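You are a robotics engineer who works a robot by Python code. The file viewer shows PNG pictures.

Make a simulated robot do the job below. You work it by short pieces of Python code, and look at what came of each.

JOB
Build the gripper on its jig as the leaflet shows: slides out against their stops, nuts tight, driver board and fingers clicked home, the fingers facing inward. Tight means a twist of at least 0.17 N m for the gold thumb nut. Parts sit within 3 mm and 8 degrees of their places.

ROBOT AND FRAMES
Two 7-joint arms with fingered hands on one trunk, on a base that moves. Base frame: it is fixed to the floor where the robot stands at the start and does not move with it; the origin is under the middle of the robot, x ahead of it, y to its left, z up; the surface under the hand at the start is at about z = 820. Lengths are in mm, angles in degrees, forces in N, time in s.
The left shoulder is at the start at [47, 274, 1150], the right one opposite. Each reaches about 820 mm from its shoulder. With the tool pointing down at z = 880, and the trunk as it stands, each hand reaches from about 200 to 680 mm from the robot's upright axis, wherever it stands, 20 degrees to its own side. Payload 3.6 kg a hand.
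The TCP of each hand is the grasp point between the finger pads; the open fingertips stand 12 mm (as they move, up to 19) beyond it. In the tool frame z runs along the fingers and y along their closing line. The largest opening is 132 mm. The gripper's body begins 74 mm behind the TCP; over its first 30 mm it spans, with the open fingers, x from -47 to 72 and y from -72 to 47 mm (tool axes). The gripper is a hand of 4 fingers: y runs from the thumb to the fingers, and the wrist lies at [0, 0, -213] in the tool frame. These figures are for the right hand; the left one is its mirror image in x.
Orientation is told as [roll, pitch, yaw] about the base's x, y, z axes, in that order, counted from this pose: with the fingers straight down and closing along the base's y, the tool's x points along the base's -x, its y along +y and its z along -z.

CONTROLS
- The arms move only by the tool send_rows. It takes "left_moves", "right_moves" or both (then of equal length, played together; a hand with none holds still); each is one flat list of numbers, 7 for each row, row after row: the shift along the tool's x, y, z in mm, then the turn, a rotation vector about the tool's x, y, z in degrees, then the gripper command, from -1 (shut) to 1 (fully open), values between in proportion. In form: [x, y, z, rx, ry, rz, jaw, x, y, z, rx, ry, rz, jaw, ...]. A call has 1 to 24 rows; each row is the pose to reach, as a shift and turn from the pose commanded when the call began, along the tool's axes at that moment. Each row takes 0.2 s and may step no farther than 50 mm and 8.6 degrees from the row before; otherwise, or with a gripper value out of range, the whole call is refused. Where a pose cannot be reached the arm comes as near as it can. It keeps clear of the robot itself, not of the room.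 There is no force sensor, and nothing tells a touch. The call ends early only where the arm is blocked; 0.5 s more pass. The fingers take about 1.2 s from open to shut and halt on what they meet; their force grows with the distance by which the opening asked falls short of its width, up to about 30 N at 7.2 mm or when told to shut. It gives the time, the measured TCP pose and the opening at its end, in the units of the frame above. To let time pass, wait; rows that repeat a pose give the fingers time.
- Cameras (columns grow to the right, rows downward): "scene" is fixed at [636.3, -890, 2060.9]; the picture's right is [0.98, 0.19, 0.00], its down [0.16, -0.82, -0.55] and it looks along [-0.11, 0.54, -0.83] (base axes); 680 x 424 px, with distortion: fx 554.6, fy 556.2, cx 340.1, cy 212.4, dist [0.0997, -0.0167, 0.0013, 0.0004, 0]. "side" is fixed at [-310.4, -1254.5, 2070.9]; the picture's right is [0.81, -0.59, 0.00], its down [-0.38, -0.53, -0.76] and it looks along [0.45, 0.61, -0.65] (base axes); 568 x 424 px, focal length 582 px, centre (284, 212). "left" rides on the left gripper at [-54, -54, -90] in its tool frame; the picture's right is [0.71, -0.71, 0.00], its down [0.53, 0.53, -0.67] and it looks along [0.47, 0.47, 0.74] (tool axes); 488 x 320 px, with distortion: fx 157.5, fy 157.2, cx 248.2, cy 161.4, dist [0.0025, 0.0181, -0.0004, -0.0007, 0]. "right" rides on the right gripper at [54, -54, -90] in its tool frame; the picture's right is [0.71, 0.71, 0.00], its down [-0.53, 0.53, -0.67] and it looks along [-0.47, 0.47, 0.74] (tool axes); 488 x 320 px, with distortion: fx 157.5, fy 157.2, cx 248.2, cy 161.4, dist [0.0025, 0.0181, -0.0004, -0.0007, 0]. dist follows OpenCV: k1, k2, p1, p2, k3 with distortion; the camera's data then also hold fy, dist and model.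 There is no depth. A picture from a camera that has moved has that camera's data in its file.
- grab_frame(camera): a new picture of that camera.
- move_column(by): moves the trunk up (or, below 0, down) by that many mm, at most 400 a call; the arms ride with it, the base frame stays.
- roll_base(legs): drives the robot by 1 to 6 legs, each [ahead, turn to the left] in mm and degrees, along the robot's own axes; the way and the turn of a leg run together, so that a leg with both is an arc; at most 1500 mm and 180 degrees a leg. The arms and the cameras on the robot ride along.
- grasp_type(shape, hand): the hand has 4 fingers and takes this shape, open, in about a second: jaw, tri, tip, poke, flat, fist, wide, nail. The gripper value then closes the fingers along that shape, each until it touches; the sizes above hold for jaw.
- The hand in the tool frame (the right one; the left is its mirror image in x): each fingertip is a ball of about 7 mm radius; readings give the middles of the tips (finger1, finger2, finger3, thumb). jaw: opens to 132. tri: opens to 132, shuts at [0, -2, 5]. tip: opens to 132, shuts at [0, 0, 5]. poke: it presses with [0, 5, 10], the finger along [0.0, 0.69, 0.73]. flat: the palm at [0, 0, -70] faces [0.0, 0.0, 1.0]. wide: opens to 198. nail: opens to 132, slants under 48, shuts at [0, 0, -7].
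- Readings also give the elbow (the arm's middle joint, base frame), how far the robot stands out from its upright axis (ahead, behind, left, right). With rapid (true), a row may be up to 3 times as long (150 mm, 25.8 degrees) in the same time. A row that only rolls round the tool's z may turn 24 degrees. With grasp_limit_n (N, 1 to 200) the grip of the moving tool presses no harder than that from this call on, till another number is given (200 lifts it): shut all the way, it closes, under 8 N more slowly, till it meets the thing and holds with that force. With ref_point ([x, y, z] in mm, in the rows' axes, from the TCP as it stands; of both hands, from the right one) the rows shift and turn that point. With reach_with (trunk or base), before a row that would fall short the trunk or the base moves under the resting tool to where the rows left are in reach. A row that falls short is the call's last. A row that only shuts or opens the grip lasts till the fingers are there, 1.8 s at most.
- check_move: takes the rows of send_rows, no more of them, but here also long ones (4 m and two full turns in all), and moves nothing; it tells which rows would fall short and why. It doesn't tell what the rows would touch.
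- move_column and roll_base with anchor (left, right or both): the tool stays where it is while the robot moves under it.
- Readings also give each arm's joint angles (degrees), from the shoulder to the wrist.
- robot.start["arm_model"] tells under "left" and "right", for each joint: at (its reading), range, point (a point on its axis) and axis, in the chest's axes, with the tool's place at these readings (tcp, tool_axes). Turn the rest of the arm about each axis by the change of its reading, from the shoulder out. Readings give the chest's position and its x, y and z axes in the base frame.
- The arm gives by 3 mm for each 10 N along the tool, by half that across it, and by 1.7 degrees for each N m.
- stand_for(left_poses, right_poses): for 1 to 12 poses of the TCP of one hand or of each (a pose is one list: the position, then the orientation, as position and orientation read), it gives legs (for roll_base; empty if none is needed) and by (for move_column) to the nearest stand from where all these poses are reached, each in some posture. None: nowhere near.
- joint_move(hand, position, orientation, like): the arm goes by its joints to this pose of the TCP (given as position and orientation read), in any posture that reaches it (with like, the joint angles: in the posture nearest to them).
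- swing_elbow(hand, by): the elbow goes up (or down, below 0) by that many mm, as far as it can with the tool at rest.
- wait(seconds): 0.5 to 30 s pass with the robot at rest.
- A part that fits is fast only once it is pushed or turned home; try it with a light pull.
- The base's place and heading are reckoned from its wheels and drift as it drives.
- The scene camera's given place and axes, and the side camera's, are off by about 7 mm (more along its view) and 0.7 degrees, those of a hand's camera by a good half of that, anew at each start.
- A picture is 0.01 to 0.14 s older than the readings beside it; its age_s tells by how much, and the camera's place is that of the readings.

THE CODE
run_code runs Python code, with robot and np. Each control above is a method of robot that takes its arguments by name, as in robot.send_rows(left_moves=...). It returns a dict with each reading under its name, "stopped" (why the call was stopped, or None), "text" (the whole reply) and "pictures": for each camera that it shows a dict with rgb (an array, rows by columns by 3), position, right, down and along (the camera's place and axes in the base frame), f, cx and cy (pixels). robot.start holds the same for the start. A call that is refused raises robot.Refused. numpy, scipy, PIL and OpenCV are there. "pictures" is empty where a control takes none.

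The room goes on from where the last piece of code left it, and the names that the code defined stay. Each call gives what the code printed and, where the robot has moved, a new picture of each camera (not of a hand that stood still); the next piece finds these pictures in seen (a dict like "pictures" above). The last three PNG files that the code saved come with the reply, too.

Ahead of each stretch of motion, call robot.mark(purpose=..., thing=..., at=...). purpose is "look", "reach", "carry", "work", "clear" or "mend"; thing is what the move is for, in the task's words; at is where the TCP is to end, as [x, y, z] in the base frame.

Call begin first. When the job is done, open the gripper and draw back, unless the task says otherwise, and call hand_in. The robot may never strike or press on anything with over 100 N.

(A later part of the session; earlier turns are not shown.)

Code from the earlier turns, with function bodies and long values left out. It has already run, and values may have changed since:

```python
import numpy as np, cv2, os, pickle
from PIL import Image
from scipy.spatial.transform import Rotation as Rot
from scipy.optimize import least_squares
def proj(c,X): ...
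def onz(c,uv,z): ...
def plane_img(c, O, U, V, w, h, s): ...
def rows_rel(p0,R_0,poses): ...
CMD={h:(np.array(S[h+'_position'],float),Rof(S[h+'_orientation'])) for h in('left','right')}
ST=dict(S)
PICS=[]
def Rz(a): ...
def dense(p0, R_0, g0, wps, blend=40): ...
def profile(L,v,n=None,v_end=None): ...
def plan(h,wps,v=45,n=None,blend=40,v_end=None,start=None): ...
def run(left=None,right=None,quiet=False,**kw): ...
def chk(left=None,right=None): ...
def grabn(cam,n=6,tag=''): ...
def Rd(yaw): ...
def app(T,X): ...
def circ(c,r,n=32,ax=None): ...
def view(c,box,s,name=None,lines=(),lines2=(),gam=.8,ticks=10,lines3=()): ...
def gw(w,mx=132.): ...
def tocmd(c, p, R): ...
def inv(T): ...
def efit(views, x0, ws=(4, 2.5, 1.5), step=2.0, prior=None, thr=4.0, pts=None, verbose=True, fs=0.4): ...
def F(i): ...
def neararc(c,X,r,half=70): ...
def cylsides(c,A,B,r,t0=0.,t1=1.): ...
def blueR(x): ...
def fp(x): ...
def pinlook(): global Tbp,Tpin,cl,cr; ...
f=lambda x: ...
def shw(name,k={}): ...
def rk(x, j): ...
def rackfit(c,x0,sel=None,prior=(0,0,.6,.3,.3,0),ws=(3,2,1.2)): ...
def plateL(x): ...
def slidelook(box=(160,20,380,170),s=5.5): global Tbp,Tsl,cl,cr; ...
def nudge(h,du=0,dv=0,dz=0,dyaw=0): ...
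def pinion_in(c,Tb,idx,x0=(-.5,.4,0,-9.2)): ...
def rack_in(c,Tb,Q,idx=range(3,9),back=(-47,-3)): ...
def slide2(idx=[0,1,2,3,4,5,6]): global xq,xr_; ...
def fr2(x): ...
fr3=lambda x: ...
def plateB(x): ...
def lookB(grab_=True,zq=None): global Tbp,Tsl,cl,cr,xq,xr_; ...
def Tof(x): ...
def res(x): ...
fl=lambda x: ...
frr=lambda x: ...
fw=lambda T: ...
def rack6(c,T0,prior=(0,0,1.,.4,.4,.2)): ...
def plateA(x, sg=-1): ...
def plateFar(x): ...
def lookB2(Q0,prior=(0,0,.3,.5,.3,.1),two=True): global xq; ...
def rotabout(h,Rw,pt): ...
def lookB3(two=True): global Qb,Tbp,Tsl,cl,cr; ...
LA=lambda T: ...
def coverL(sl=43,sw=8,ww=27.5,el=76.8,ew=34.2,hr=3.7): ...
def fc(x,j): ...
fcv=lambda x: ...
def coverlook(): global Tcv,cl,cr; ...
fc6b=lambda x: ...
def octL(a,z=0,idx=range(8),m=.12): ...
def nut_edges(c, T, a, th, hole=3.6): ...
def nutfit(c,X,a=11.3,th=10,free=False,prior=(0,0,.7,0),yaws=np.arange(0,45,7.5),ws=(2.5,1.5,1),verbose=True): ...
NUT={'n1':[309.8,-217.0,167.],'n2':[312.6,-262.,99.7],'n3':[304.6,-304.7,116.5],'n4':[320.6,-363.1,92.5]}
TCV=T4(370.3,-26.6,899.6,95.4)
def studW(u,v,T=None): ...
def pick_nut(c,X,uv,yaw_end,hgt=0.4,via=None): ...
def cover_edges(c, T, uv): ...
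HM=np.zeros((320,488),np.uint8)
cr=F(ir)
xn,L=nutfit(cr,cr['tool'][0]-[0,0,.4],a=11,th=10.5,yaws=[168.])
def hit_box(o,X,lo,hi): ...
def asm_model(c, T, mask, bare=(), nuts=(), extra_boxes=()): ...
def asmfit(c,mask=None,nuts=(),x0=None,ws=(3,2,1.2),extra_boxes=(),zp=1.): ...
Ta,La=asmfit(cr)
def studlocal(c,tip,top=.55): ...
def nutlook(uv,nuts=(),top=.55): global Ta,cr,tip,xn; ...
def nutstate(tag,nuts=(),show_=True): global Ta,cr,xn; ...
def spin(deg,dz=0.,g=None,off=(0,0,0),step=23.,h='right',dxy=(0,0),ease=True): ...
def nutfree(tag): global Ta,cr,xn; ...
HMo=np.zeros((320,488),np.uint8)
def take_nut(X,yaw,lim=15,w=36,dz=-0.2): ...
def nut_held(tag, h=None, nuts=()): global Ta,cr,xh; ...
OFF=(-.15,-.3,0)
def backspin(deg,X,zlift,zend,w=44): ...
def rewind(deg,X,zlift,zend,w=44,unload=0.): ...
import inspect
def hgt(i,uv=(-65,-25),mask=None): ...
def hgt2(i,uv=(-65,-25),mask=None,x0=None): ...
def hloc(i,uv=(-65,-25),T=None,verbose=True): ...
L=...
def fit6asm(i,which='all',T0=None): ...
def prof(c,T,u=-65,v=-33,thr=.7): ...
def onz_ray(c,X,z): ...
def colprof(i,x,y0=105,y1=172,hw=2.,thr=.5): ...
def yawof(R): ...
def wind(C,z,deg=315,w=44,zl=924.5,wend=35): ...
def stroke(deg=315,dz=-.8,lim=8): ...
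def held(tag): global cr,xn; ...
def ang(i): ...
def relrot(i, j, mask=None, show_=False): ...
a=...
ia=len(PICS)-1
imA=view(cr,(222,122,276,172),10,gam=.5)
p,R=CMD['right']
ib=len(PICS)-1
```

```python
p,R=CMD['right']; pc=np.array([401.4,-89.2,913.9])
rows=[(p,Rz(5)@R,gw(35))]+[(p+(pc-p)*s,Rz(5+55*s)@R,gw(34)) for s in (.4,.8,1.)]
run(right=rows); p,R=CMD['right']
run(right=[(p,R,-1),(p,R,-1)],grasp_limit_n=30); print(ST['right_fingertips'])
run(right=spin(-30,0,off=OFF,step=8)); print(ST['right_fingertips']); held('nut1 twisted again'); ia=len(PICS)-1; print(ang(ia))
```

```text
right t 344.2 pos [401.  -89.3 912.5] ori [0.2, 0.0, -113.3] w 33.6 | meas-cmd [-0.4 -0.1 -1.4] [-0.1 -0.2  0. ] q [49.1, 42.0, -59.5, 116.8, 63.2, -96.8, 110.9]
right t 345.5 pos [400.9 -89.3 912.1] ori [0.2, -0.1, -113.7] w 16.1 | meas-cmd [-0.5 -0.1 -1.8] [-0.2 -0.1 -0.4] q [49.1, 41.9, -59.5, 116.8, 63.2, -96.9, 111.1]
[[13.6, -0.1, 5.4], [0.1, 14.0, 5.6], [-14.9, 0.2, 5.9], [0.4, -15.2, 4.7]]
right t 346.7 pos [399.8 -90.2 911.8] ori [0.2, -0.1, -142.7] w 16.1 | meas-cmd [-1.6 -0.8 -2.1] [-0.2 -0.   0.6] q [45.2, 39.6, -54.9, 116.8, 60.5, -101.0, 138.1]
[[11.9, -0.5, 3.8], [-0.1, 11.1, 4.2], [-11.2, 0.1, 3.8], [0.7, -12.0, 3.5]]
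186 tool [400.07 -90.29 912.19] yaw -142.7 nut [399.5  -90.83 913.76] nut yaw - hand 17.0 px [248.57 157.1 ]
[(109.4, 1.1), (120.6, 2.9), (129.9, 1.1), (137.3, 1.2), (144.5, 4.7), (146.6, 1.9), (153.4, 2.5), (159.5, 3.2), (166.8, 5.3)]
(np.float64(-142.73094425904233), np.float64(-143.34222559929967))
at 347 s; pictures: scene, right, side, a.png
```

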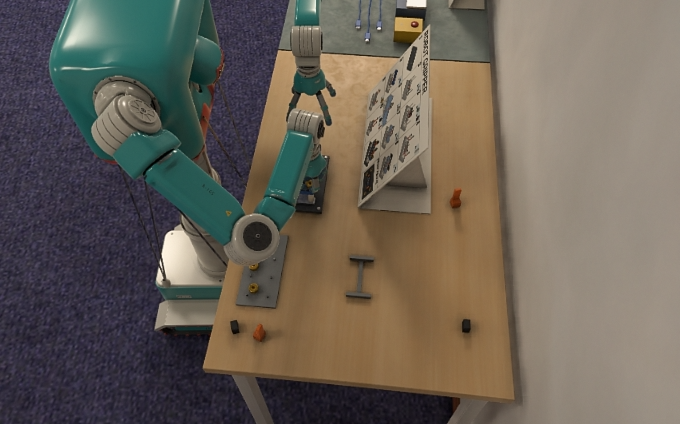

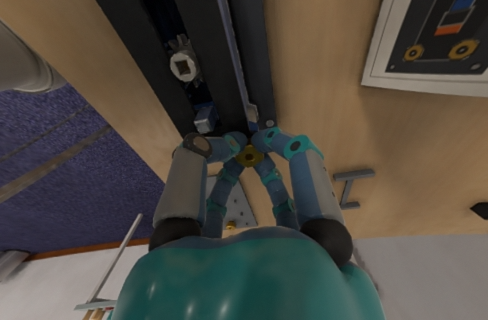

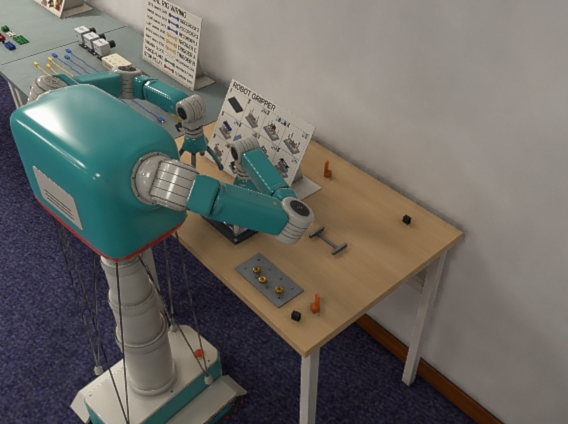

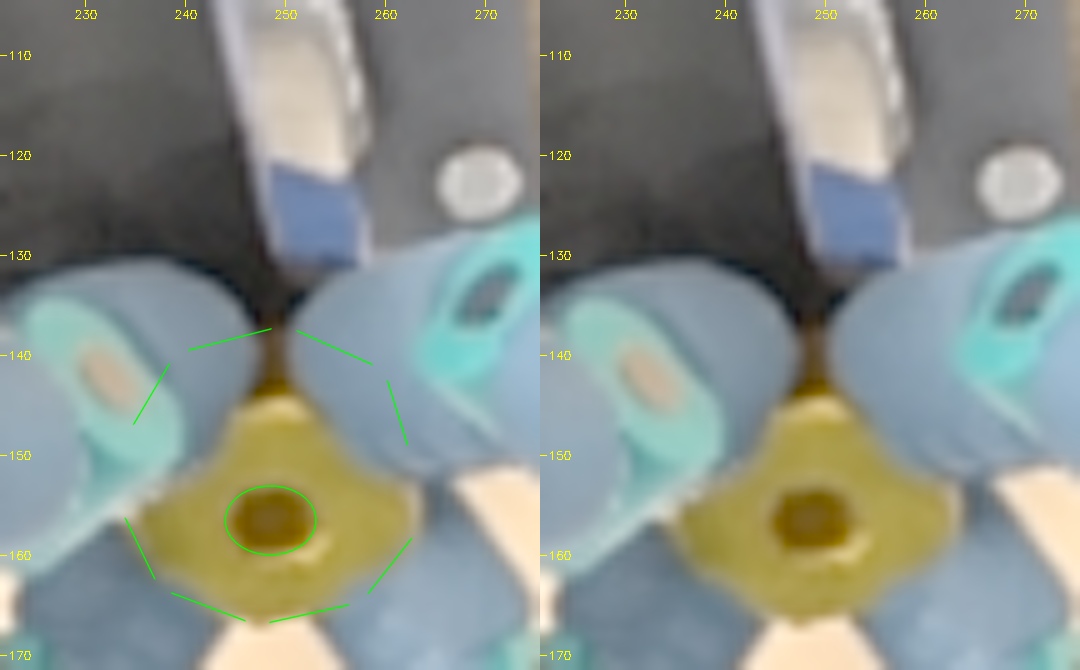

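```python
robot.mark(purpose='clear',thing='gold thumb nut',at=[401.,-89.,914.])
p,R=CMD['right']; run(right=[(p,R,gw(44))]); held('nut1 released 2'); ib=len(PICS)-1
relrot(ia,ib); print(ang(ia),ang(ib),'nut yaw',xn[3]%45)
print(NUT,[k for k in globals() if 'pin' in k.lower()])
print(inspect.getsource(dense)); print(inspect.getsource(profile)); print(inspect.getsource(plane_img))
```

```text
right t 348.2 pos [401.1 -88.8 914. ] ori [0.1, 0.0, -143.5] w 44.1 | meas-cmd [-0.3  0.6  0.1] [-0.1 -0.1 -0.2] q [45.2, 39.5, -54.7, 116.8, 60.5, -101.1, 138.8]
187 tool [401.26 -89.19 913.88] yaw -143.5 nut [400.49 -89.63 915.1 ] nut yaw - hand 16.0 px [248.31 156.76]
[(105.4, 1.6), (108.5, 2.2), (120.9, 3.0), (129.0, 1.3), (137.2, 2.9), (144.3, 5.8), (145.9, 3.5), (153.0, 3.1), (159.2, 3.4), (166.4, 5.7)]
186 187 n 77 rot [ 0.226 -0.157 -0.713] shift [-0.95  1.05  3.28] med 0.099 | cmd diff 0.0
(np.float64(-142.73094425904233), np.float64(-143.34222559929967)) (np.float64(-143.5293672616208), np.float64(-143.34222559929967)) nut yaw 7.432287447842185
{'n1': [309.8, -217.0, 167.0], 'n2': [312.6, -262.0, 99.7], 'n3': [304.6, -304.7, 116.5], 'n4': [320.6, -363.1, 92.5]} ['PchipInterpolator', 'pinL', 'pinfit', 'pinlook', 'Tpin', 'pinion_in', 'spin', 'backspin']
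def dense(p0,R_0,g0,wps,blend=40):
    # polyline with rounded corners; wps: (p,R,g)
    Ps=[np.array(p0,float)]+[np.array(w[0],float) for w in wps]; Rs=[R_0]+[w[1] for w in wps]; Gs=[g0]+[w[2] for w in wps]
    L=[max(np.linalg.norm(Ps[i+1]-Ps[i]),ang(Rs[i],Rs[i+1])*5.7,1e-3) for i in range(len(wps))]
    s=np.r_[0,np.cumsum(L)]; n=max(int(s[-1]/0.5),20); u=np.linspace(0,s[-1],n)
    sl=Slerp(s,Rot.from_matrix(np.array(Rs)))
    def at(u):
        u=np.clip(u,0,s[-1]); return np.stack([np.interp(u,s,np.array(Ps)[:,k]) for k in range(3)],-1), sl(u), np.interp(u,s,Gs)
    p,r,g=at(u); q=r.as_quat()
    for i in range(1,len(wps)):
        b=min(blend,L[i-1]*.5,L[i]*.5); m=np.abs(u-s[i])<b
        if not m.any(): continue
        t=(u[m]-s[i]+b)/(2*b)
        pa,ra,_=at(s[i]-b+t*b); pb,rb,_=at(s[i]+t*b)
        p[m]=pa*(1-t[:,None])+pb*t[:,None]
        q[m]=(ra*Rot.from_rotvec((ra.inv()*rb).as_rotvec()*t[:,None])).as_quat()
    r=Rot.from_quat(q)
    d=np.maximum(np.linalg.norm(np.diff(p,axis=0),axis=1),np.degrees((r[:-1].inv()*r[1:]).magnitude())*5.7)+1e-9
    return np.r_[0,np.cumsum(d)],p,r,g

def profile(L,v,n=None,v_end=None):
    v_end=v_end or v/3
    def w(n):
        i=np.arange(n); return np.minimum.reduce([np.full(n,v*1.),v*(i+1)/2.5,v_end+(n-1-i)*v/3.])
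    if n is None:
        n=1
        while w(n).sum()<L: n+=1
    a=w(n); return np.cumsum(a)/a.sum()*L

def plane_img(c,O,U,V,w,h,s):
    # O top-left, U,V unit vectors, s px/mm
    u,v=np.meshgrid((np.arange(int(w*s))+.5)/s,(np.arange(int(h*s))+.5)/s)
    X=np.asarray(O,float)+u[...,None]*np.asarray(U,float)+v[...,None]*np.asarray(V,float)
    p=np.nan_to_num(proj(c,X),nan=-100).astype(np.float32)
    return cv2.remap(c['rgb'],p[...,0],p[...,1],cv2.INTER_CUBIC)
at 348 s; pictures: scene, right, side, a.png
```

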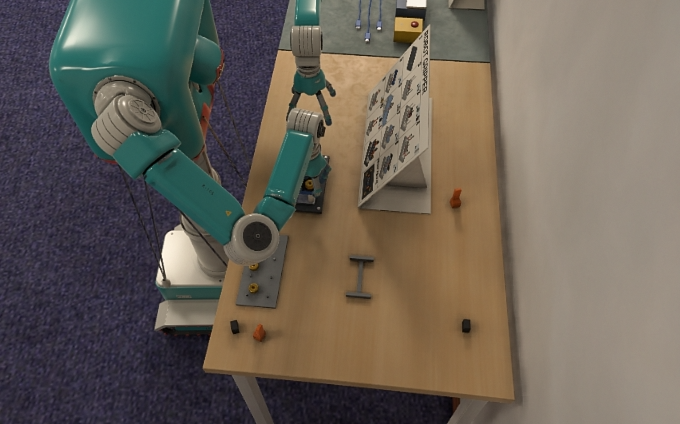

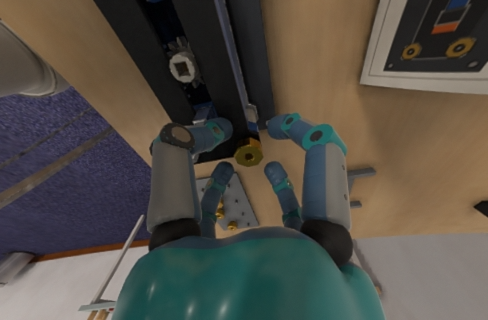

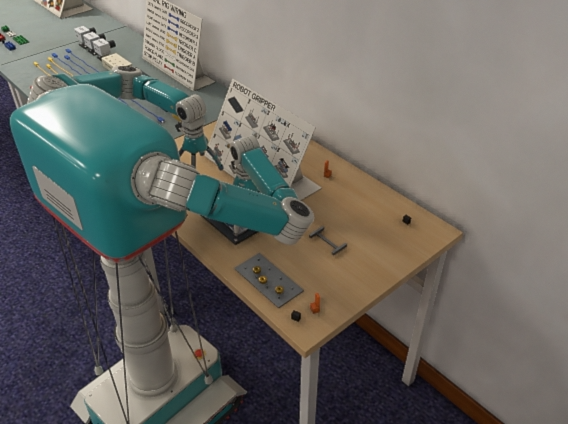

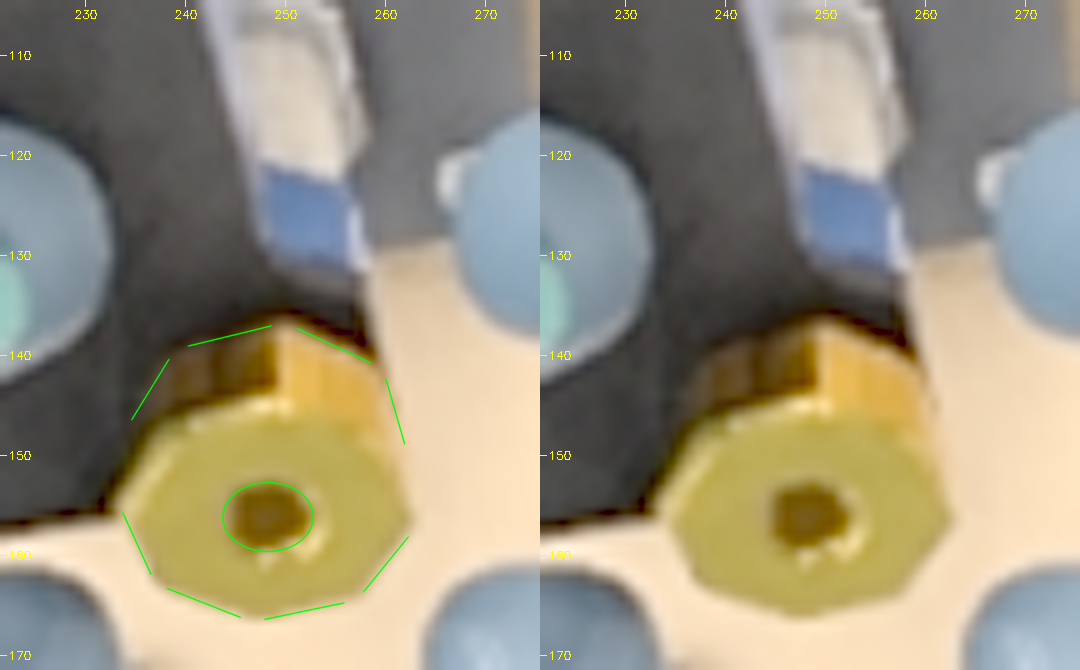

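```python
def to_nut(k,yaw,z=857.,left=None):
    x,y,_=NUT[k]; p,R=CMD['right']; y0=yawof(R); 
    robot.mark(purpose='reach',thing='gold thumb nut',at=[x,y,840.])
    Y=lambda s:Rd(y0+(yaw-y0)*s)
    wp=[([p[0],p[1],945],Y(.08),gw(44)),([(p[0]+2*x)/3,min(-150,(p[1]+y)/2),942],Y(.55),gw(40)),([x,y,885],Y(.97),gw(35)),([x,y,z],Y(1),gw(34))]
    pl=plan('right',wp,v=46,blend=25,v_end=6); pll=plan('left',left,n=len(pl)) if left else None
    print(len(pl)); t=chk(right=pl,left=pll)
    if 'every row' in t: run(right=pl,left=pll)
to_nut('n2',9.7,left=[([335,320,990],CMD['left'][1],1)])
cr=grabn('right',8,'nut2 hover'); cr=F(len(PICS)-1); X2,L=nutfit(cr,[*NUT['n2'][:2],841.],a=11,th=10.5)
a=view(cr,(205,105,295,185),9,lines=L,gam=.6); Image.fromarray(a).save('a.png'); print(cr['tool'][0])
```

```text
Traceback (most recent call last):
  File "code188", line 9, in <module>
    to_nut('n2',9.7,left=[([335,320,990],CMD['left'][1],1)])
    ~~~~~~^^^^^^^^^^^^^^^^^^^^^^^^^^^^^^^^^^^^^^^^^^^^^^^^^^
  File "code188", line 6, in to_nut
    pl=plan('right',wp,v=46,blend=25,v_end=6); pll=plan('left',left,n=len(pl)) if left else None
  File "code7", line 39, in plan
    s,p,r,g=dense(p0,R_0,g0,wps,blend)
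            ~~~~~^^^^^^^^^^^^^^^^^^^^^
  File "code7", line 12, in dense
    L=[max(np.linalg.norm(Ps[i+1]-Ps[i]),ang(Rs[i],Rs[i+1])*5.7,1e-3) for i in range(len(wps))]
                                         ~~~^^^^^^^^^^^^^^^
TypeError: ang() takes 1 positional argument but 2 were given
at 348 s; pictures: none, as the robot has not moved
```

```python
def yaws_of(i):
    c=F(i); return round(float(yawof(c['tool'][1])),2),round(float(yawof(c['cmd'][1])),2)
def ang(A,B): return float(np.degrees(Rot.from_matrix(np.asarray(A).T@np.asarray(B)).magnitude()))
to_nut('n2',9.7,left=[([335,320,990],CMD['left'][1],1)])
cr=grabn('right',8,'nut2 hover'); cr=F(len(PICS)-1); X2,L=nutfit(cr,[*NUT['n2'][:2],841.],a=11,th=10.5)
a=view(cr,(205,105,295,185),9,lines=L,gam=.6); Image.fromarray(a).save('a.png'); print(cr['tool'][0])
```

```text
22
every row is in reach
left t 353.0 pos [335.3 318.9 990. ] ori [-0.5, -0.1, 140.3] w 132.0 | meas-cmd [ 0.3 -1.1  0. ] [ 0.4 -0.2 -0.1] q [59.4, 63.3, -61.0, 122.7, -99.4, 89.8, 109.3]
right t 353.0 pos [ 313.6 -261.3  855.9] ori [0.2, -0.1, 9.8] w 35.0 | meas-cmd [ 1.   0.7 -1.1] [ 0.2 -0.1  0.1] q [38.6, 76.7, -78.1, 136.8, 52.7, -68.8, -13.4]
nut [ 313.26 -261.55  840.69   11.01] yaw mod 45 11.0 err 0.21
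[ 313.17716059 -261.20318547  855.53776461]
at 353 s; pictures: scene, right, left, side, a.png
```

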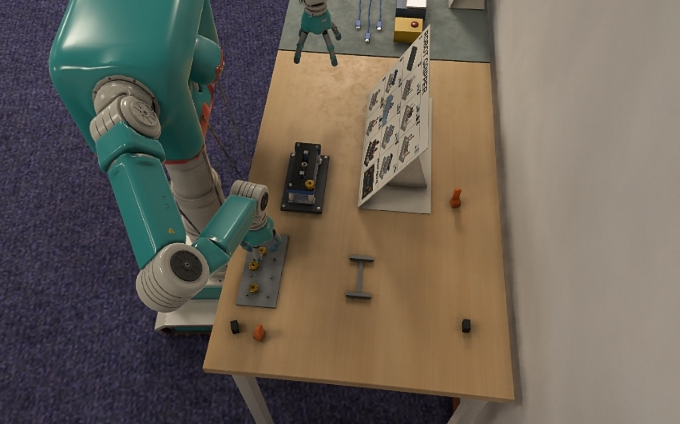

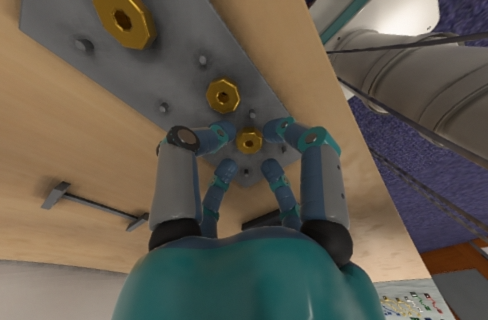

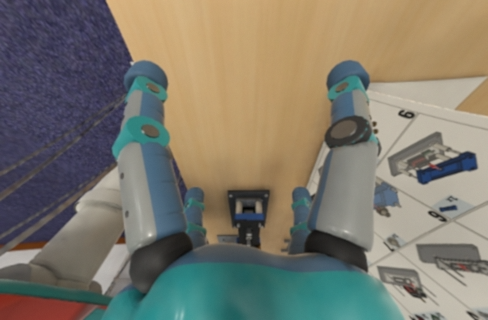

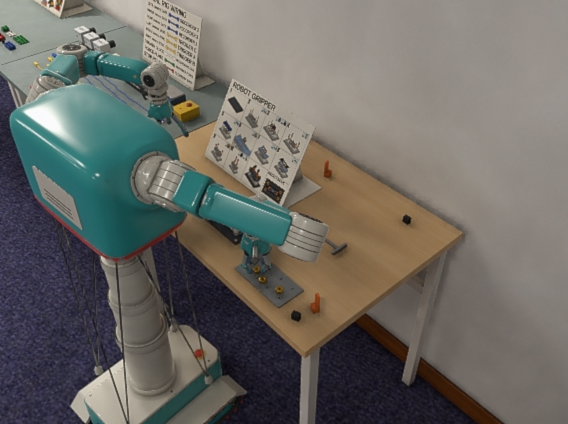

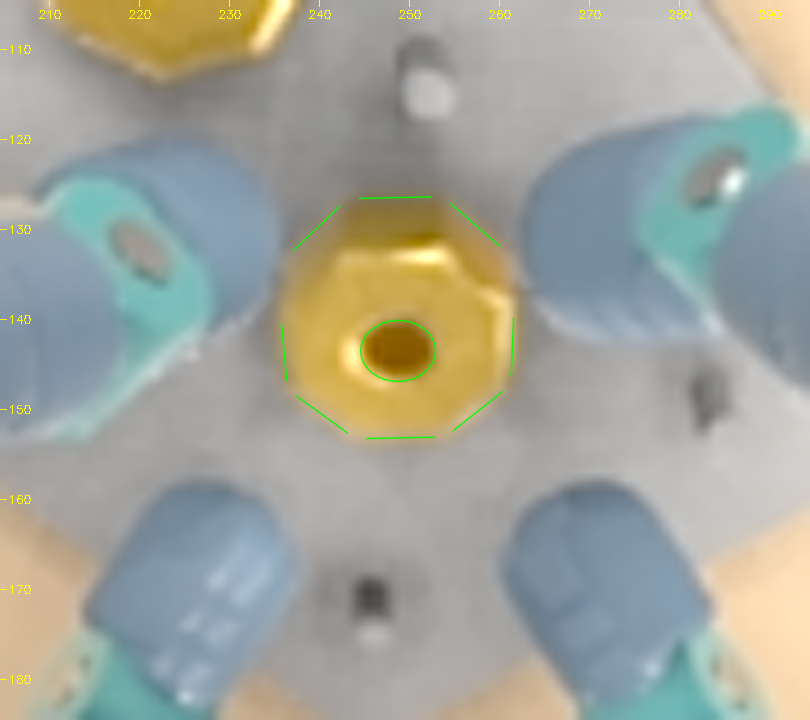

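```python
def try_range(uv,ye,deg=315):
    tip=studW(*uv); p,R=CMD['right']; y0=yawof(R)
    rows=[(p+[0,0,90],R,-1)]+[(np.array([p[0]+(tip[0]-p[0])*s,p[1]+(tip[1]-p[1])*s,944]),Rd(y0+(ye-y0)*s),-1) for s in(.25,.5,.75,1)]
    rows+=[(np.array([tip[0],tip[1],916]),Rd(ye-deg*s),-1) for s in np.linspace(0,1,9)]
    r=robot.check_move(right_moves=rows_rel(*CMD['right'],rows)); return ' '.join(l for l in r['text'].split('\n') if 'fingertips' not in l)[:260]
for uv in((66,25),(66,-25),(-66,25)):
    for ye in(140,155,170,185,200): print(uv,ye,try_range(uv,ye))
```

```text
(66, 25) 140 right hand would fall short: row 1, 2 (row 1: joint 4, 6 at its end (1 is at the shoulder); short by 13.0 mm and 0.0 degrees; another posture of the arm reaches the last pose; with reach_with the robot looks for a place from which the rows are in reach)
(66, 25) 155 right hand would fall short: row 1, 2 (row 1: joint 4, 6 at its end (1 is at the shoulder); short by 13.0 mm and 0.0 degrees; another posture of the arm reaches the last pose; with reach_with the robot looks for a place from which the rows are in reach)
(66, 25) 170 right hand would fall short: row 1, 2 (row 1: joint 4, 6 at its end (1 is at the shoulder); short by 13.0 mm and 0.0 degrees; another posture of the arm reaches the last pose; with reach_with the robot looks for a place from which the rows are in reach)
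(66, 25) 185 right hand would fall short: row 1, 2 (row 1: joint 4, 6 at its end (1 is at the shoulder); short by 13.0 mm and 0.0 degrees; another posture of the arm reaches the last pose; with reach_with the robot looks for a place from which the rows are in reach)
(66, 25) 200 right hand would fall short: row 1, 2 (row 1: joint 4, 6 at its end (1 is at the shoulder); short by 13.0 mm and 0.0 degrees; another posture of the arm reaches the last pose; with reach_with the robot looks for a place from which the rows are in reach)
(66, -25) 140 right hand would fall short: row 1 (row 1: joint 4, 6 at its end (1 is at the shoulder); short by 13.0 mm and 0.0 degrees; another posture of the arm reaches the last pose; with reach_with the robot looks for a place from which the rows are in reach)
(66, -25) 155 right hand would fall short: row 1, 2 (row 1: joint 4, 6 at its end (1 is at the shoulder); short by 13.0 mm and 0.0 degrees; another posture of the arm reaches the last pose; with reach_with the robot looks for a place from which the rows are in reach)
(66, -25) 170 right hand would fall short: row 1, 2 (row 1: joint 4, 6 at its end (1 is at the shoulder); short by 13.0 mm and 0.0 degrees; another posture of the arm reaches the last pose; with reach_with the robot looks for a place from which the rows are in reach)
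(66, -25) 185 right hand would fall short: row 1, 2 (row 1: joint 4, 6 at its end (1 is at the shoulder); short by 13.0 mm and 0.0 degrees; another posture of the arm reaches the last pose; with reach_with the robot looks for a place from which the rows are in reach)
(66, -25) 200 right hand would fall short: row 1, 2 (row 1: joint 4, 6 at its end (1 is at the shoulder); short by 13.0 mm and 0.0 degrees; another posture of the arm reaches the last pose; with reach_with the robot looks for a place from which the rows are in reach)
(-66, 25) 140 right hand would fall short: row 1, 2 (row 1: joint 4, 6 at its end (1 is at the shoulder); short by 13.0 mm and 0.0 degrees; another posture of the arm reaches the last pose; with reach_with the robot looks for a place from which the rows are in reach)
(-66, 25) 155 right hand would fall short: row 1, 2 (row 1: joint 4, 6 at its end (1 is at the shoulder); short by 13.0 mm and 0.0 degrees; another posture of the arm reaches the last pose; with reach_with the robot looks for a place from which the rows are in reach)
(-66, 25) 170 right hand would fall short: row 1, 2 (row 1: joint 4, 6 at its end (1 is at the shoulder); short by 13.0 mm and 0.0 degrees; another posture of the arm reaches the last pose; with reach_with the robot looks for a place from which the rows are in reach)
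(-66, 25) 185 right hand would fall short: row 1, 2 (row 1: joint 4, 6 at its end (1 is at the shoulder); short by 13.0 mm and 0.0 degrees; another posture of the arm reaches the last pose; with reach_with the robot looks for a place from which the rows are in reach)
(-66, 25) 200 right hand would fall short: row 1, 2 (row 1: joint 4, 6 at its end (1 is at the shoulder); short by 13.0 mm and 0.0 degrees; another posture of the arm reaches the last pose; with reach_with the robot looks for a place from which the rows are in reach)
at 353 s; pictures: scene, side
```

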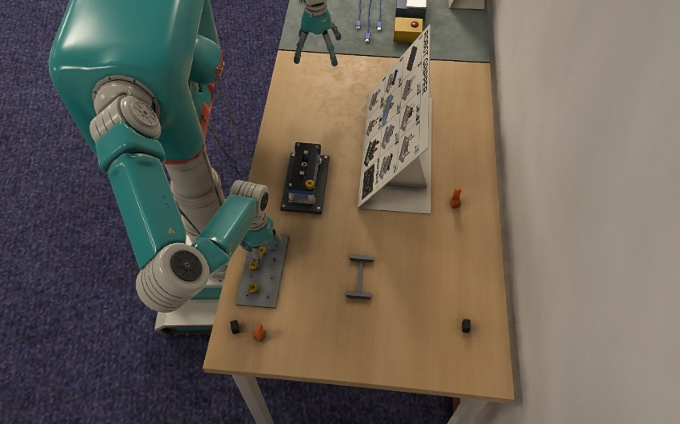

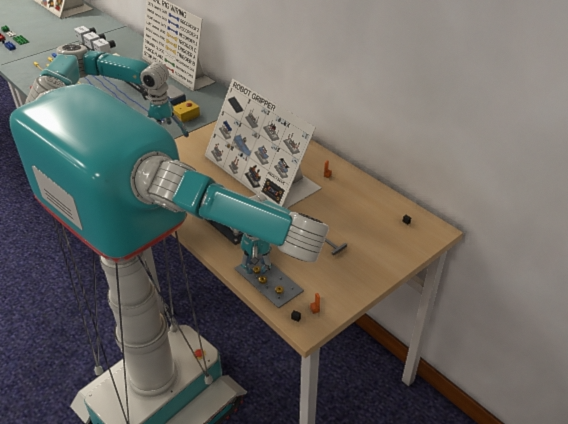

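```python
def try_range(uv,ye,deg=315):
    tip=studW(*uv); p,R=CMD['right']; y0=yawof(R); Y=lambda s:Rd(y0+(ye-y0)*s)
    rows=[(np.array([342,p[1]+25,905]),Y(.2),-1),(np.array([372,-150,944]),Y(.55),-1),(np.array([(372+tip[0])/2,(-150+tip[1])/2,944]),Y(.8),-1),(np.array([tip[0],tip[1],944]),Y(1),-1)]
    rows+=[(np.array([tip[0],tip[1],916]),Rd(ye-deg*s),-1) for s in np.linspace(0,1,10)]
    r=robot.check_move(right_moves=rows_rel(*CMD['right'],rows)); return ' '.join(l for l in r['text'].split('\n') if 'fingertips' not in l)[:150]
for uv in((66,25),(66,-25),(-66,25)):
    for ye in(130,145,160,175,190,205): print(uv,ye,try_range(uv,ye))
```

```text
(66, 25) 130 every row is in reach
(66, 25) 145 every row is in reach
(66, 25) 160 every row is in reach
(66, 25) 175 every row is in reach
(66, 25) 190 right hand would fall short: row 4 (row 4: joint 6, 7 at its end (1 is at the shoulder); short by 2.0 mm and 3.0 degrees; another posture of the arm r
(66, 25) 205 every row is in reach
(66, -25) 130 every row is in reach
(66, -25) 145 every row is in reach
(66, -25) 160 every row is in reach
(66, -25) 175 every row is in reach
(66, -25) 190 every row is in reach
(66, -25) 205 every row is in reach
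(-66, 25) 130 every row is in reach
(-66, 25) 145 every row is in reach
(-66, 25) 160 every row is in reach
(-66, 25) 175 every row is in reach
(-66, 25) 190 every row is in reach
(-66, 25) 205 every row is in reach
at 353 s; pictures: scene, side
```

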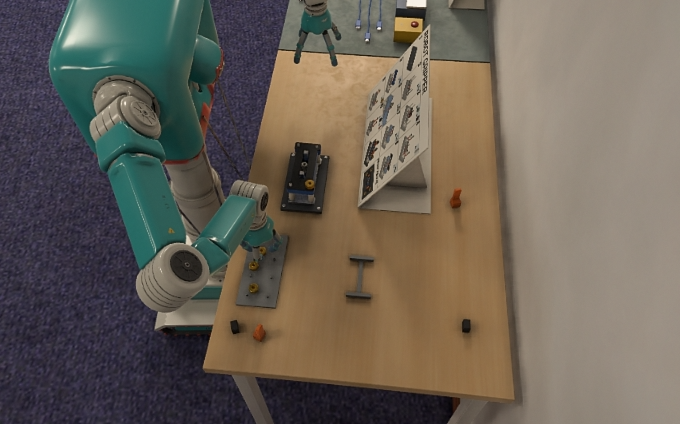

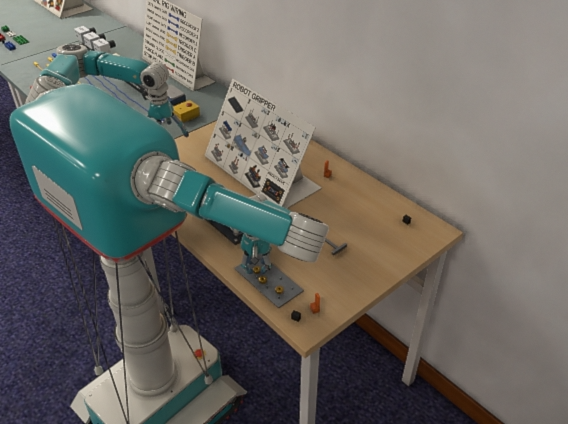

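```python
def pick2(c,X,hgt=-.5,w=34,lim=8):
    p0,R0_=CMD['right']; d=(X[3]-yawof(c['tool'][1])+22.5)%45-22.5; R=Rz(d)@R0_; p,_=tocmd(c,[X[0],X[1],X[2]+hgt],R)
    run(right=[(p0+(p-p0)*[1,1,.55],R,gw(w)),(p+[0,0,1.5],R,gw(w)),(p,R,gw(w)),(p,R,-1),(p,R,-1)],grasp_limit_n=lim); t=np.array(ST['right_fingertips']); print(t.tolist())
    return t[:,2].min()>3 and np.hypot(t[:,0],t[:,1]).max()<18
def carry2(uv,ye,zh=929.):
    p,R=CMD['right']; y0=yawof(R); Y=lambda s:Rd(y0+(ye-y0)*s); tip=studW(*uv); e=np.array([tip[0],tip[1],zh])
    robot.mark(purpose='carry',thing='gold thumb nut',at=[float(tip[0]),float(tip[1]),920.])
    up=plan('right',[(p+[0,0,18],R,-1)],v=10)
    wp=[([342,p[1]+25,905],Y(.2),-1),([372,-160,944],Y(.5 if uv[0]>0 else .75),-1),([e[0],e[1],946],Y(1),-1),(e,Y(1),-1)]
    pl=up+plan('right',wp,v=44,blend=22,v_end=4,start=up[-1]); print(len(pl))
    if 'every row' in chk(right=pl): run(right=pl); print(ST['right_fingertips'])
ok=pick2(cr,X2); print(ok)
if ok:
    carry2((66,25),168.); nutlook((66,25),nuts=[(-66,-25)])
```

```text
right t 355.3 pos [ 312.9 -262.8  840.3] ori [0.2, 0.0, 11.0] w 17.5 | meas-cmd [ 0.2 -0.5 -1.4] [0.2 0.  0. ] q [37.4, 75.6, -79.1, 134.8, 50.7, -67.5, -15.0]
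[[15.0, -0.1, 5.1], [-0.5, 17.2, 4.8], [-16.3, 0.3, 5.3], [0.2, -14.1, 4.9]]
True
28
every row is in reach
right t 361.9 pos [338.8  36.1 928.3] ori [0.0, -0.3, 167.7] w 17.5 | meas-cmd [-0.4 -0.7 -0.7] [ 0.1  0.3 -0.3] q [78.3, 25.6, -85.8, 109.9, 76.4, -79.2, -146.1]
[[15.0, -0.1, 5.1], [0.1, 15.6, 5.5], [-14.4, 0.1, 4.8], [0.2, -14.1, 4.9]]
nut [337.94  35.08 928.48 166.39] yaw mod 45 31.4 err 0.41
efit [370.85, -25.49, 899.87, 95.23] n 413 / 449 med 0.27 rms 0.42 sd [0.03, 0.06, 0.12, 0.03]
189 tool [338.67  35.89 927.98] stud model [339.94  37.96 907.27] local [340.93  38.22 907.27] | stud-nut [  2.99   3.14 -21.21]
at 362 s; pictures: scene, right, side, a.png
```

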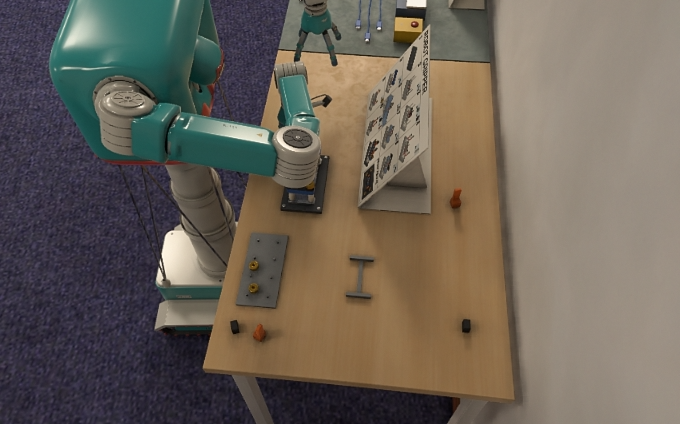

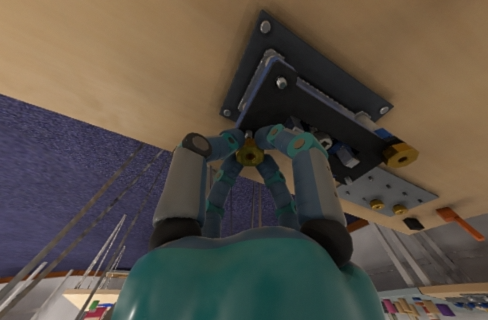

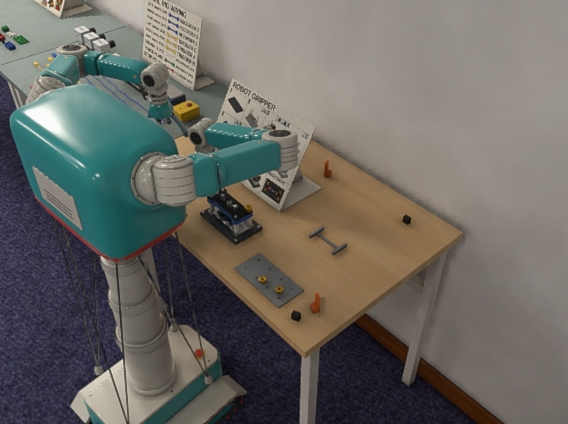

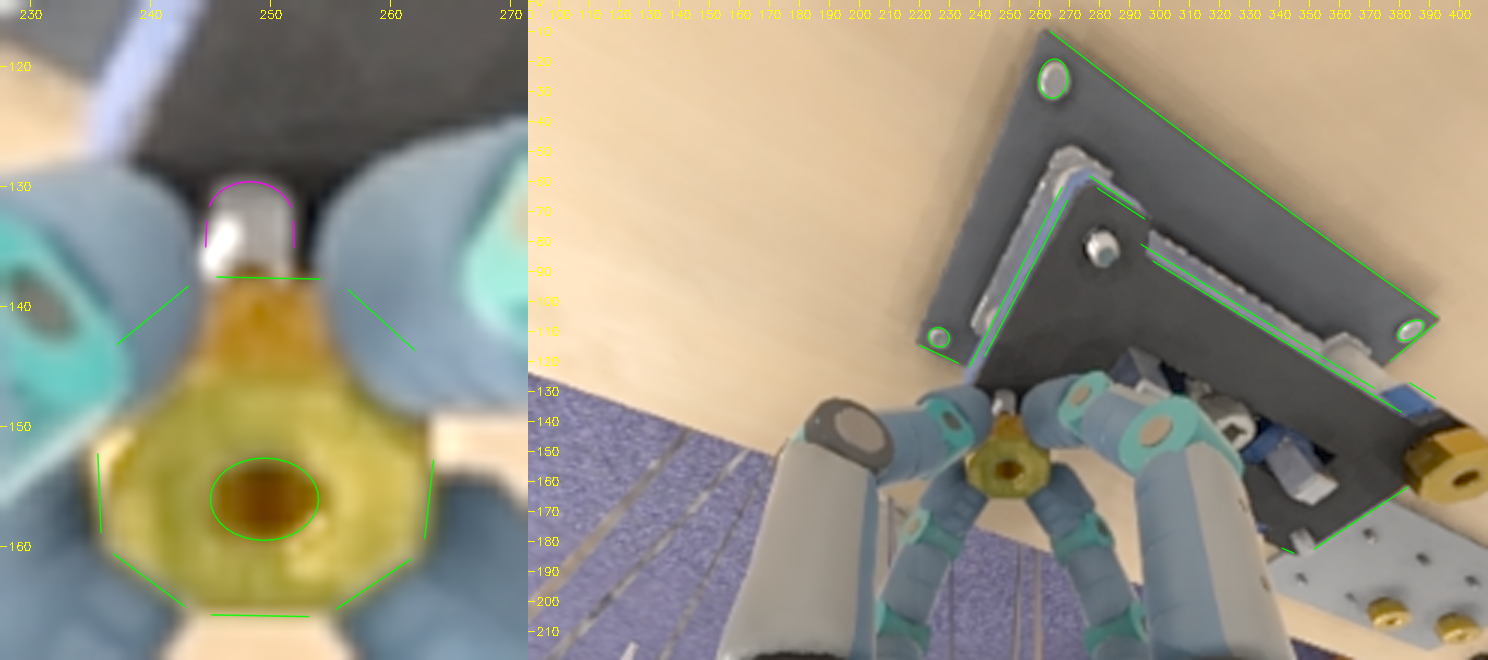

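```python
def studfull(c,tip):
    f=lambda x:(lambda X:cylsides(c,X-[0,0,7.4],X,3.3,0.05,.75)+[neararc(c,X-[0,0,7.4],3.3,70)])(np.array([x[0],x[1],tip[2]]))
    x=efit([(c,f)],tip[:2],ws=(2.5,1.5,1),step=.4,verbose=False); return np.array([x[0],x[1],tip[2]]),f(x)
t0=studW(66,-25,Ta); t1,sL=studfull(cr,t0); print(t0.round(2),t1.round(2),(t1-t0).round(2))
view(cr,(262,62,302,102),16,'a.png',lines=[circ(t1,2.4),circ(t1-[0,0,7.4],3.3)],lines2=sL,gam=.6);
```

```text
[389.73  42.52 907.27] [389.82  41.42 907.27] [ 0.09 -1.1   0.  ]
at 362 s; pictures: a.png
```

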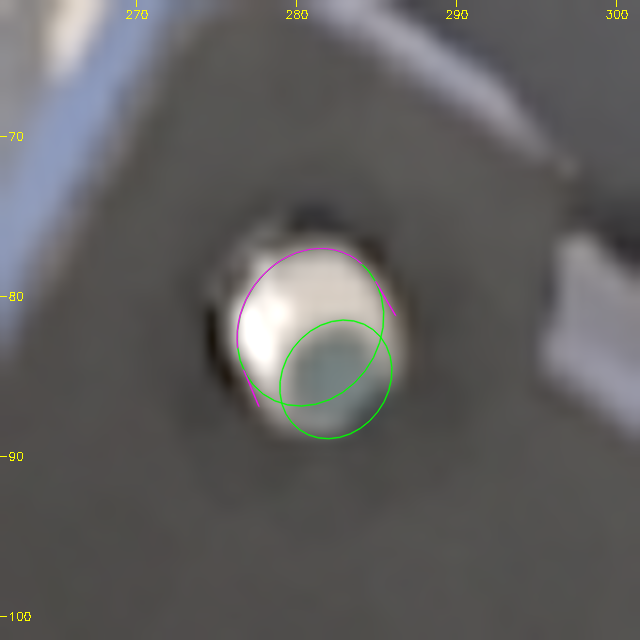

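```python
p,R=CMD['right']; d=np.array([2.1,2.1,0]); run(right=[(p+d*.7+[0,0,-2.5],R,-1),(p+d+[0,0,-4.5],R,-1)]); nutlook((65,25),nuts=[(-66,-25)],top=.3)
t0=studW(65,-25,Ta); t1,sL=studfull(cr,t0); print(t0.round(2),t1.round(2),(t1-t0).round(2)); print('target',(studW(65,25,Ta)+t1-t0-xn[:3]).round(2))
```

```text
right t 362.8 pos [341.1  38.1 925.5] ori [-0.1, -0.3, 167.7] w 17.5 | meas-cmd [-0.2 -0.8  1. ] [ 0.2  0.3 -0.3] q [78.1, 25.3, -86.0, 108.9, 76.2, -78.8, -146.7]
nut [340.38  37.28 925.34 167.28] yaw mod 45 32.3 err 0.38
efit [370.51, -24.86, 900.45, 95.25] n 405 / 441 med 0.32 rms 0.44 sd [0.03, 0.07, 0.13, 0.03]
190 tool [341.2   38.05 924.85] stud model [339.66  37.57 907.85] local [340.83  39.14 907.85] | stud-nut [  0.45   1.86 -17.49]
[389.45  42.15 907.85] [389.3   41.8  907.85] [-0.15 -0.35  0.  ]
target [ -0.87  -0.06 -17.49]
at 363 s; pictures: scene, right, side, a.png
```

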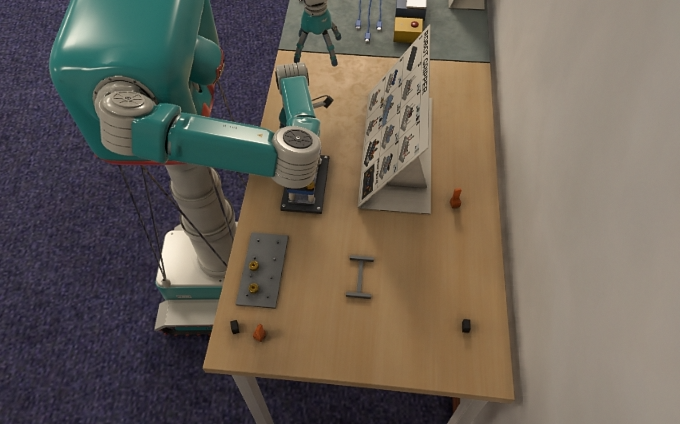

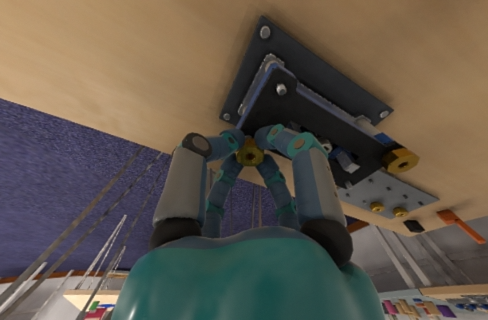

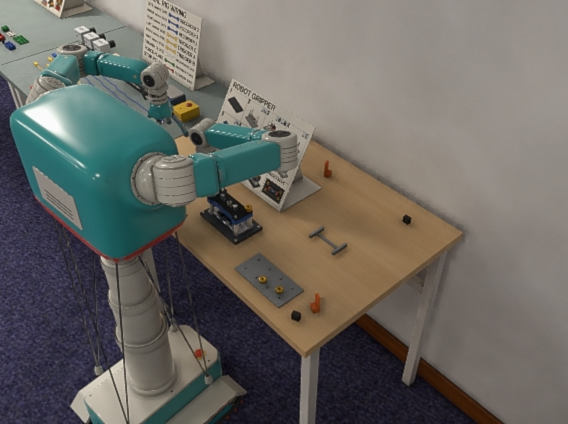

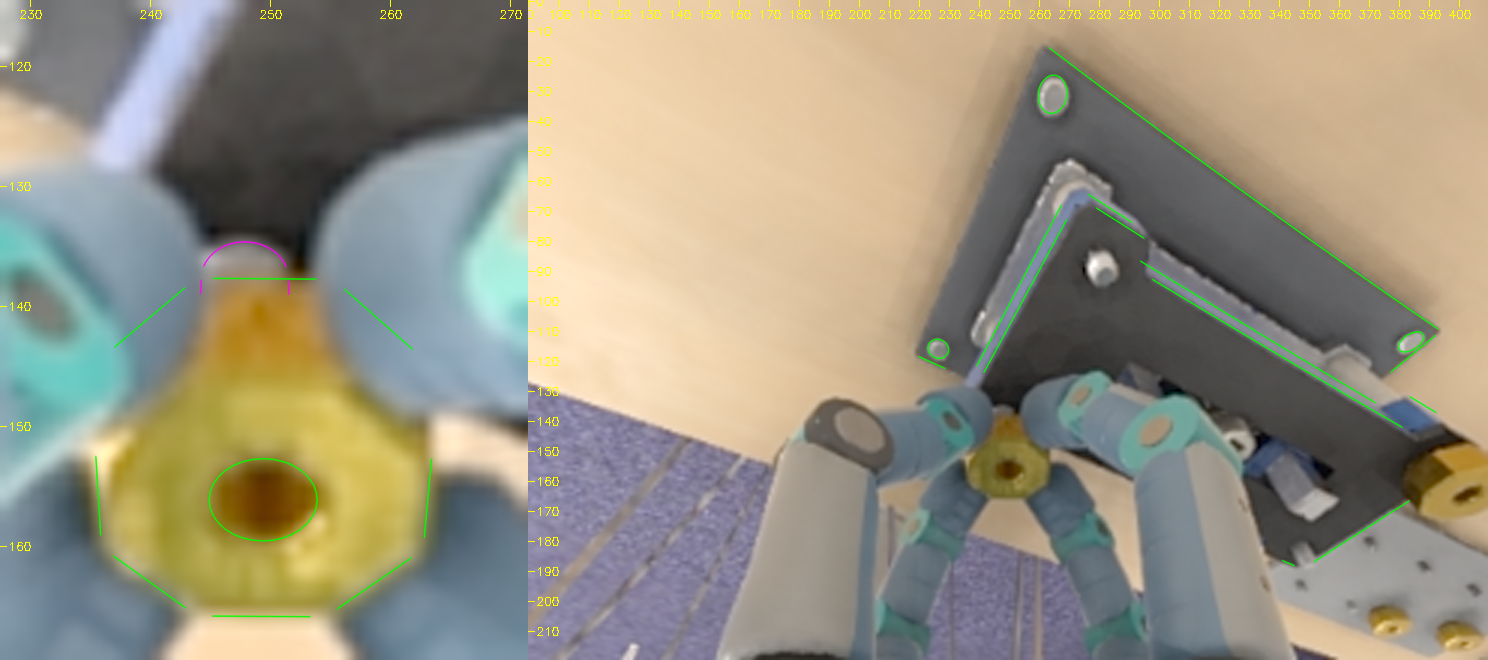

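```python
p,R=CMD['right']; d=np.array([-.45,1.,0]); run(right=[(p+d+[0,0,-1.5],R,-1),(p+d+[0,0,-4],R,-1),(p+d+[0,0,-6.5],R,-1)]); print(ST['right_fingertips'])
nutstate('nut2 on stud',nuts=[(-66,-25)]); print(colprof(len(PICS)-1,249.3))
```

```text
right t 363.9 pos [340.5  39.1 917.8] ori [-0.1, -0.3, 167.7] w 17.5 | meas-cmd [-0.3 -0.8 -0.2] [ 0.2  0.3 -0.3] q [77.5, 24.8, -86.5, 108.3, 75.4, -78.4, -146.7]
[[15.0, -0.1, 5.1], [0.5, 17.1, 5.2], [-14.4, 0.1, 4.8], [0.2, -14.1, 4.9]]
nut [339.12  38.38 918.95 167.97] yaw mod 45 33.0 err 0.39
efit [369.77, -24.92, 899.64, 95.14] n 396 / 430 med 0.32 rms 0.45 sd [0.03, 0.07, 0.11, 0.03]
191 tool [339.71  39.14 917.89] yaw 167.7 | in assembly frame: tool [66.5  24.2  18.24] nut [65.79 24.85 19.31] px [249.59 156.98]
[[15.0, -0.1, 5.1], [0.5, 17.1, 5.2], [-14.4, 0.1, 4.8], [0.2, -14.1, 4.9]]
[(107.6, 0.8), (112.6, 0.7), (115.0, 1.0), (115.9, 0.9), (117.1, 0.9), (118.1, 1.2), (119.0, 1.3), (120.0, 1.3), (137.9, 2.1), (145.0, 0.6), (147.4, 1.1), (153.1, 2.1), (159.5, 2.1), (161.0, 0.6), (164.2, 0.5), (166.3, 4.9), (167.8, 0.5)]
at 364 s; pictures: scene, right, side, a.png
```

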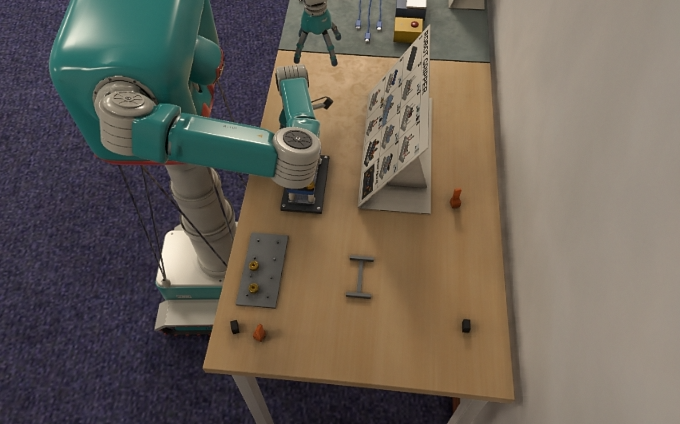

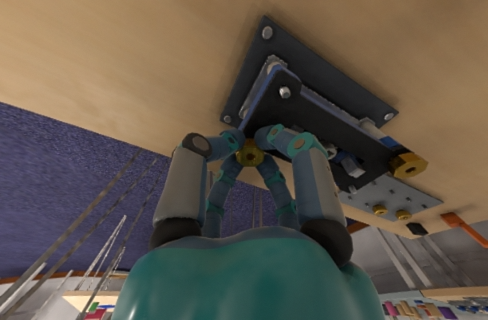

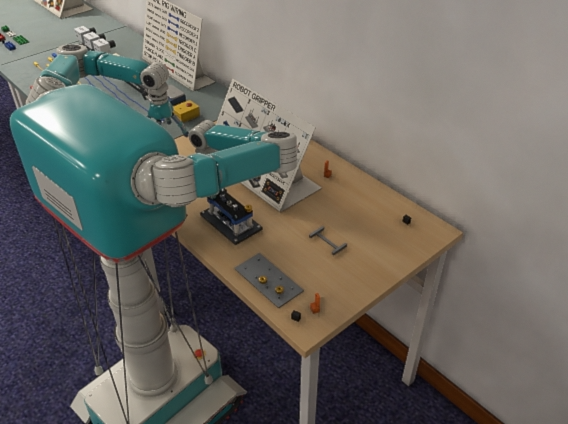

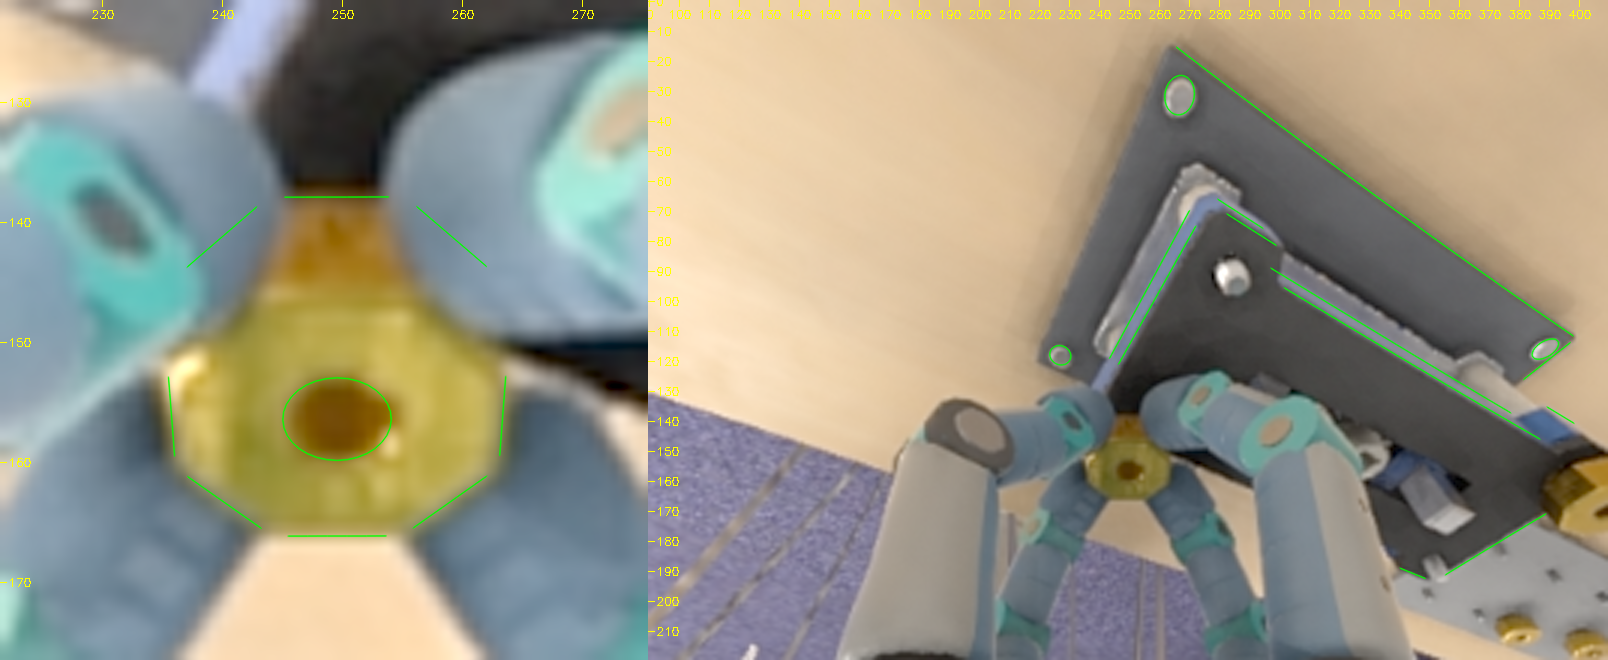

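```python
robot.mark(purpose='work',thing='gold thumb nut',at=[340.,38.5,914.])
def first_stroke(off,press=1.2,dz=-1.1,deg=315):
    p,R=CMD['right']; rows=spin(-deg,dz,off=off); rows=[(q-[0,0,press*min(1,(k+1)/2)],Rk,g) for k,(q,Rk,g) in enumerate(rows)]
    t0=np.array(ST['right_fingertips']); run(right=rows); t1=np.array(ST['right_fingertips']); print(t1.tolist(),'change',np.abs(t1-t0).max().round(1))
first_stroke((.3,.8,0)); held('nut2 stroke 1')
```

```text
right t 367.4 pos [338.8  39.7 917.4] ori [0.0, -0.2, -147.2] w 18.5 | meas-cmd [-1.5  0.2  1.7] [-0.1  0.2 -0.2] q [54.8, 18.3, -64.4, 107.7, 58.9, -103.0, 158.0]
[[15.0, -0.1, 5.1], [0.6, 15.9, 5.5], [-14.4, 0.1, 4.8], [0.2, -14.1, 4.9]] change 1.2
192 tool [339.21  38.75 916.49] yaw -147.2 nut [339.53  38.11 918.22] nut yaw - hand 2.7 px [249.75 157.2 ]
[(105.4, 1.6), (107.7, 4.9), (119.9, 4.7), (127.9, 1.9), (129.0, 1.7), (131.5, 2.4), (137.9, 5.1), (139.7, 1.2), (153.4, 2.8), (159.6, 2.9), (165.3, 1.0), (166.5, 1.7)]
at 367 s; pictures: scene, right, side, a.png
```

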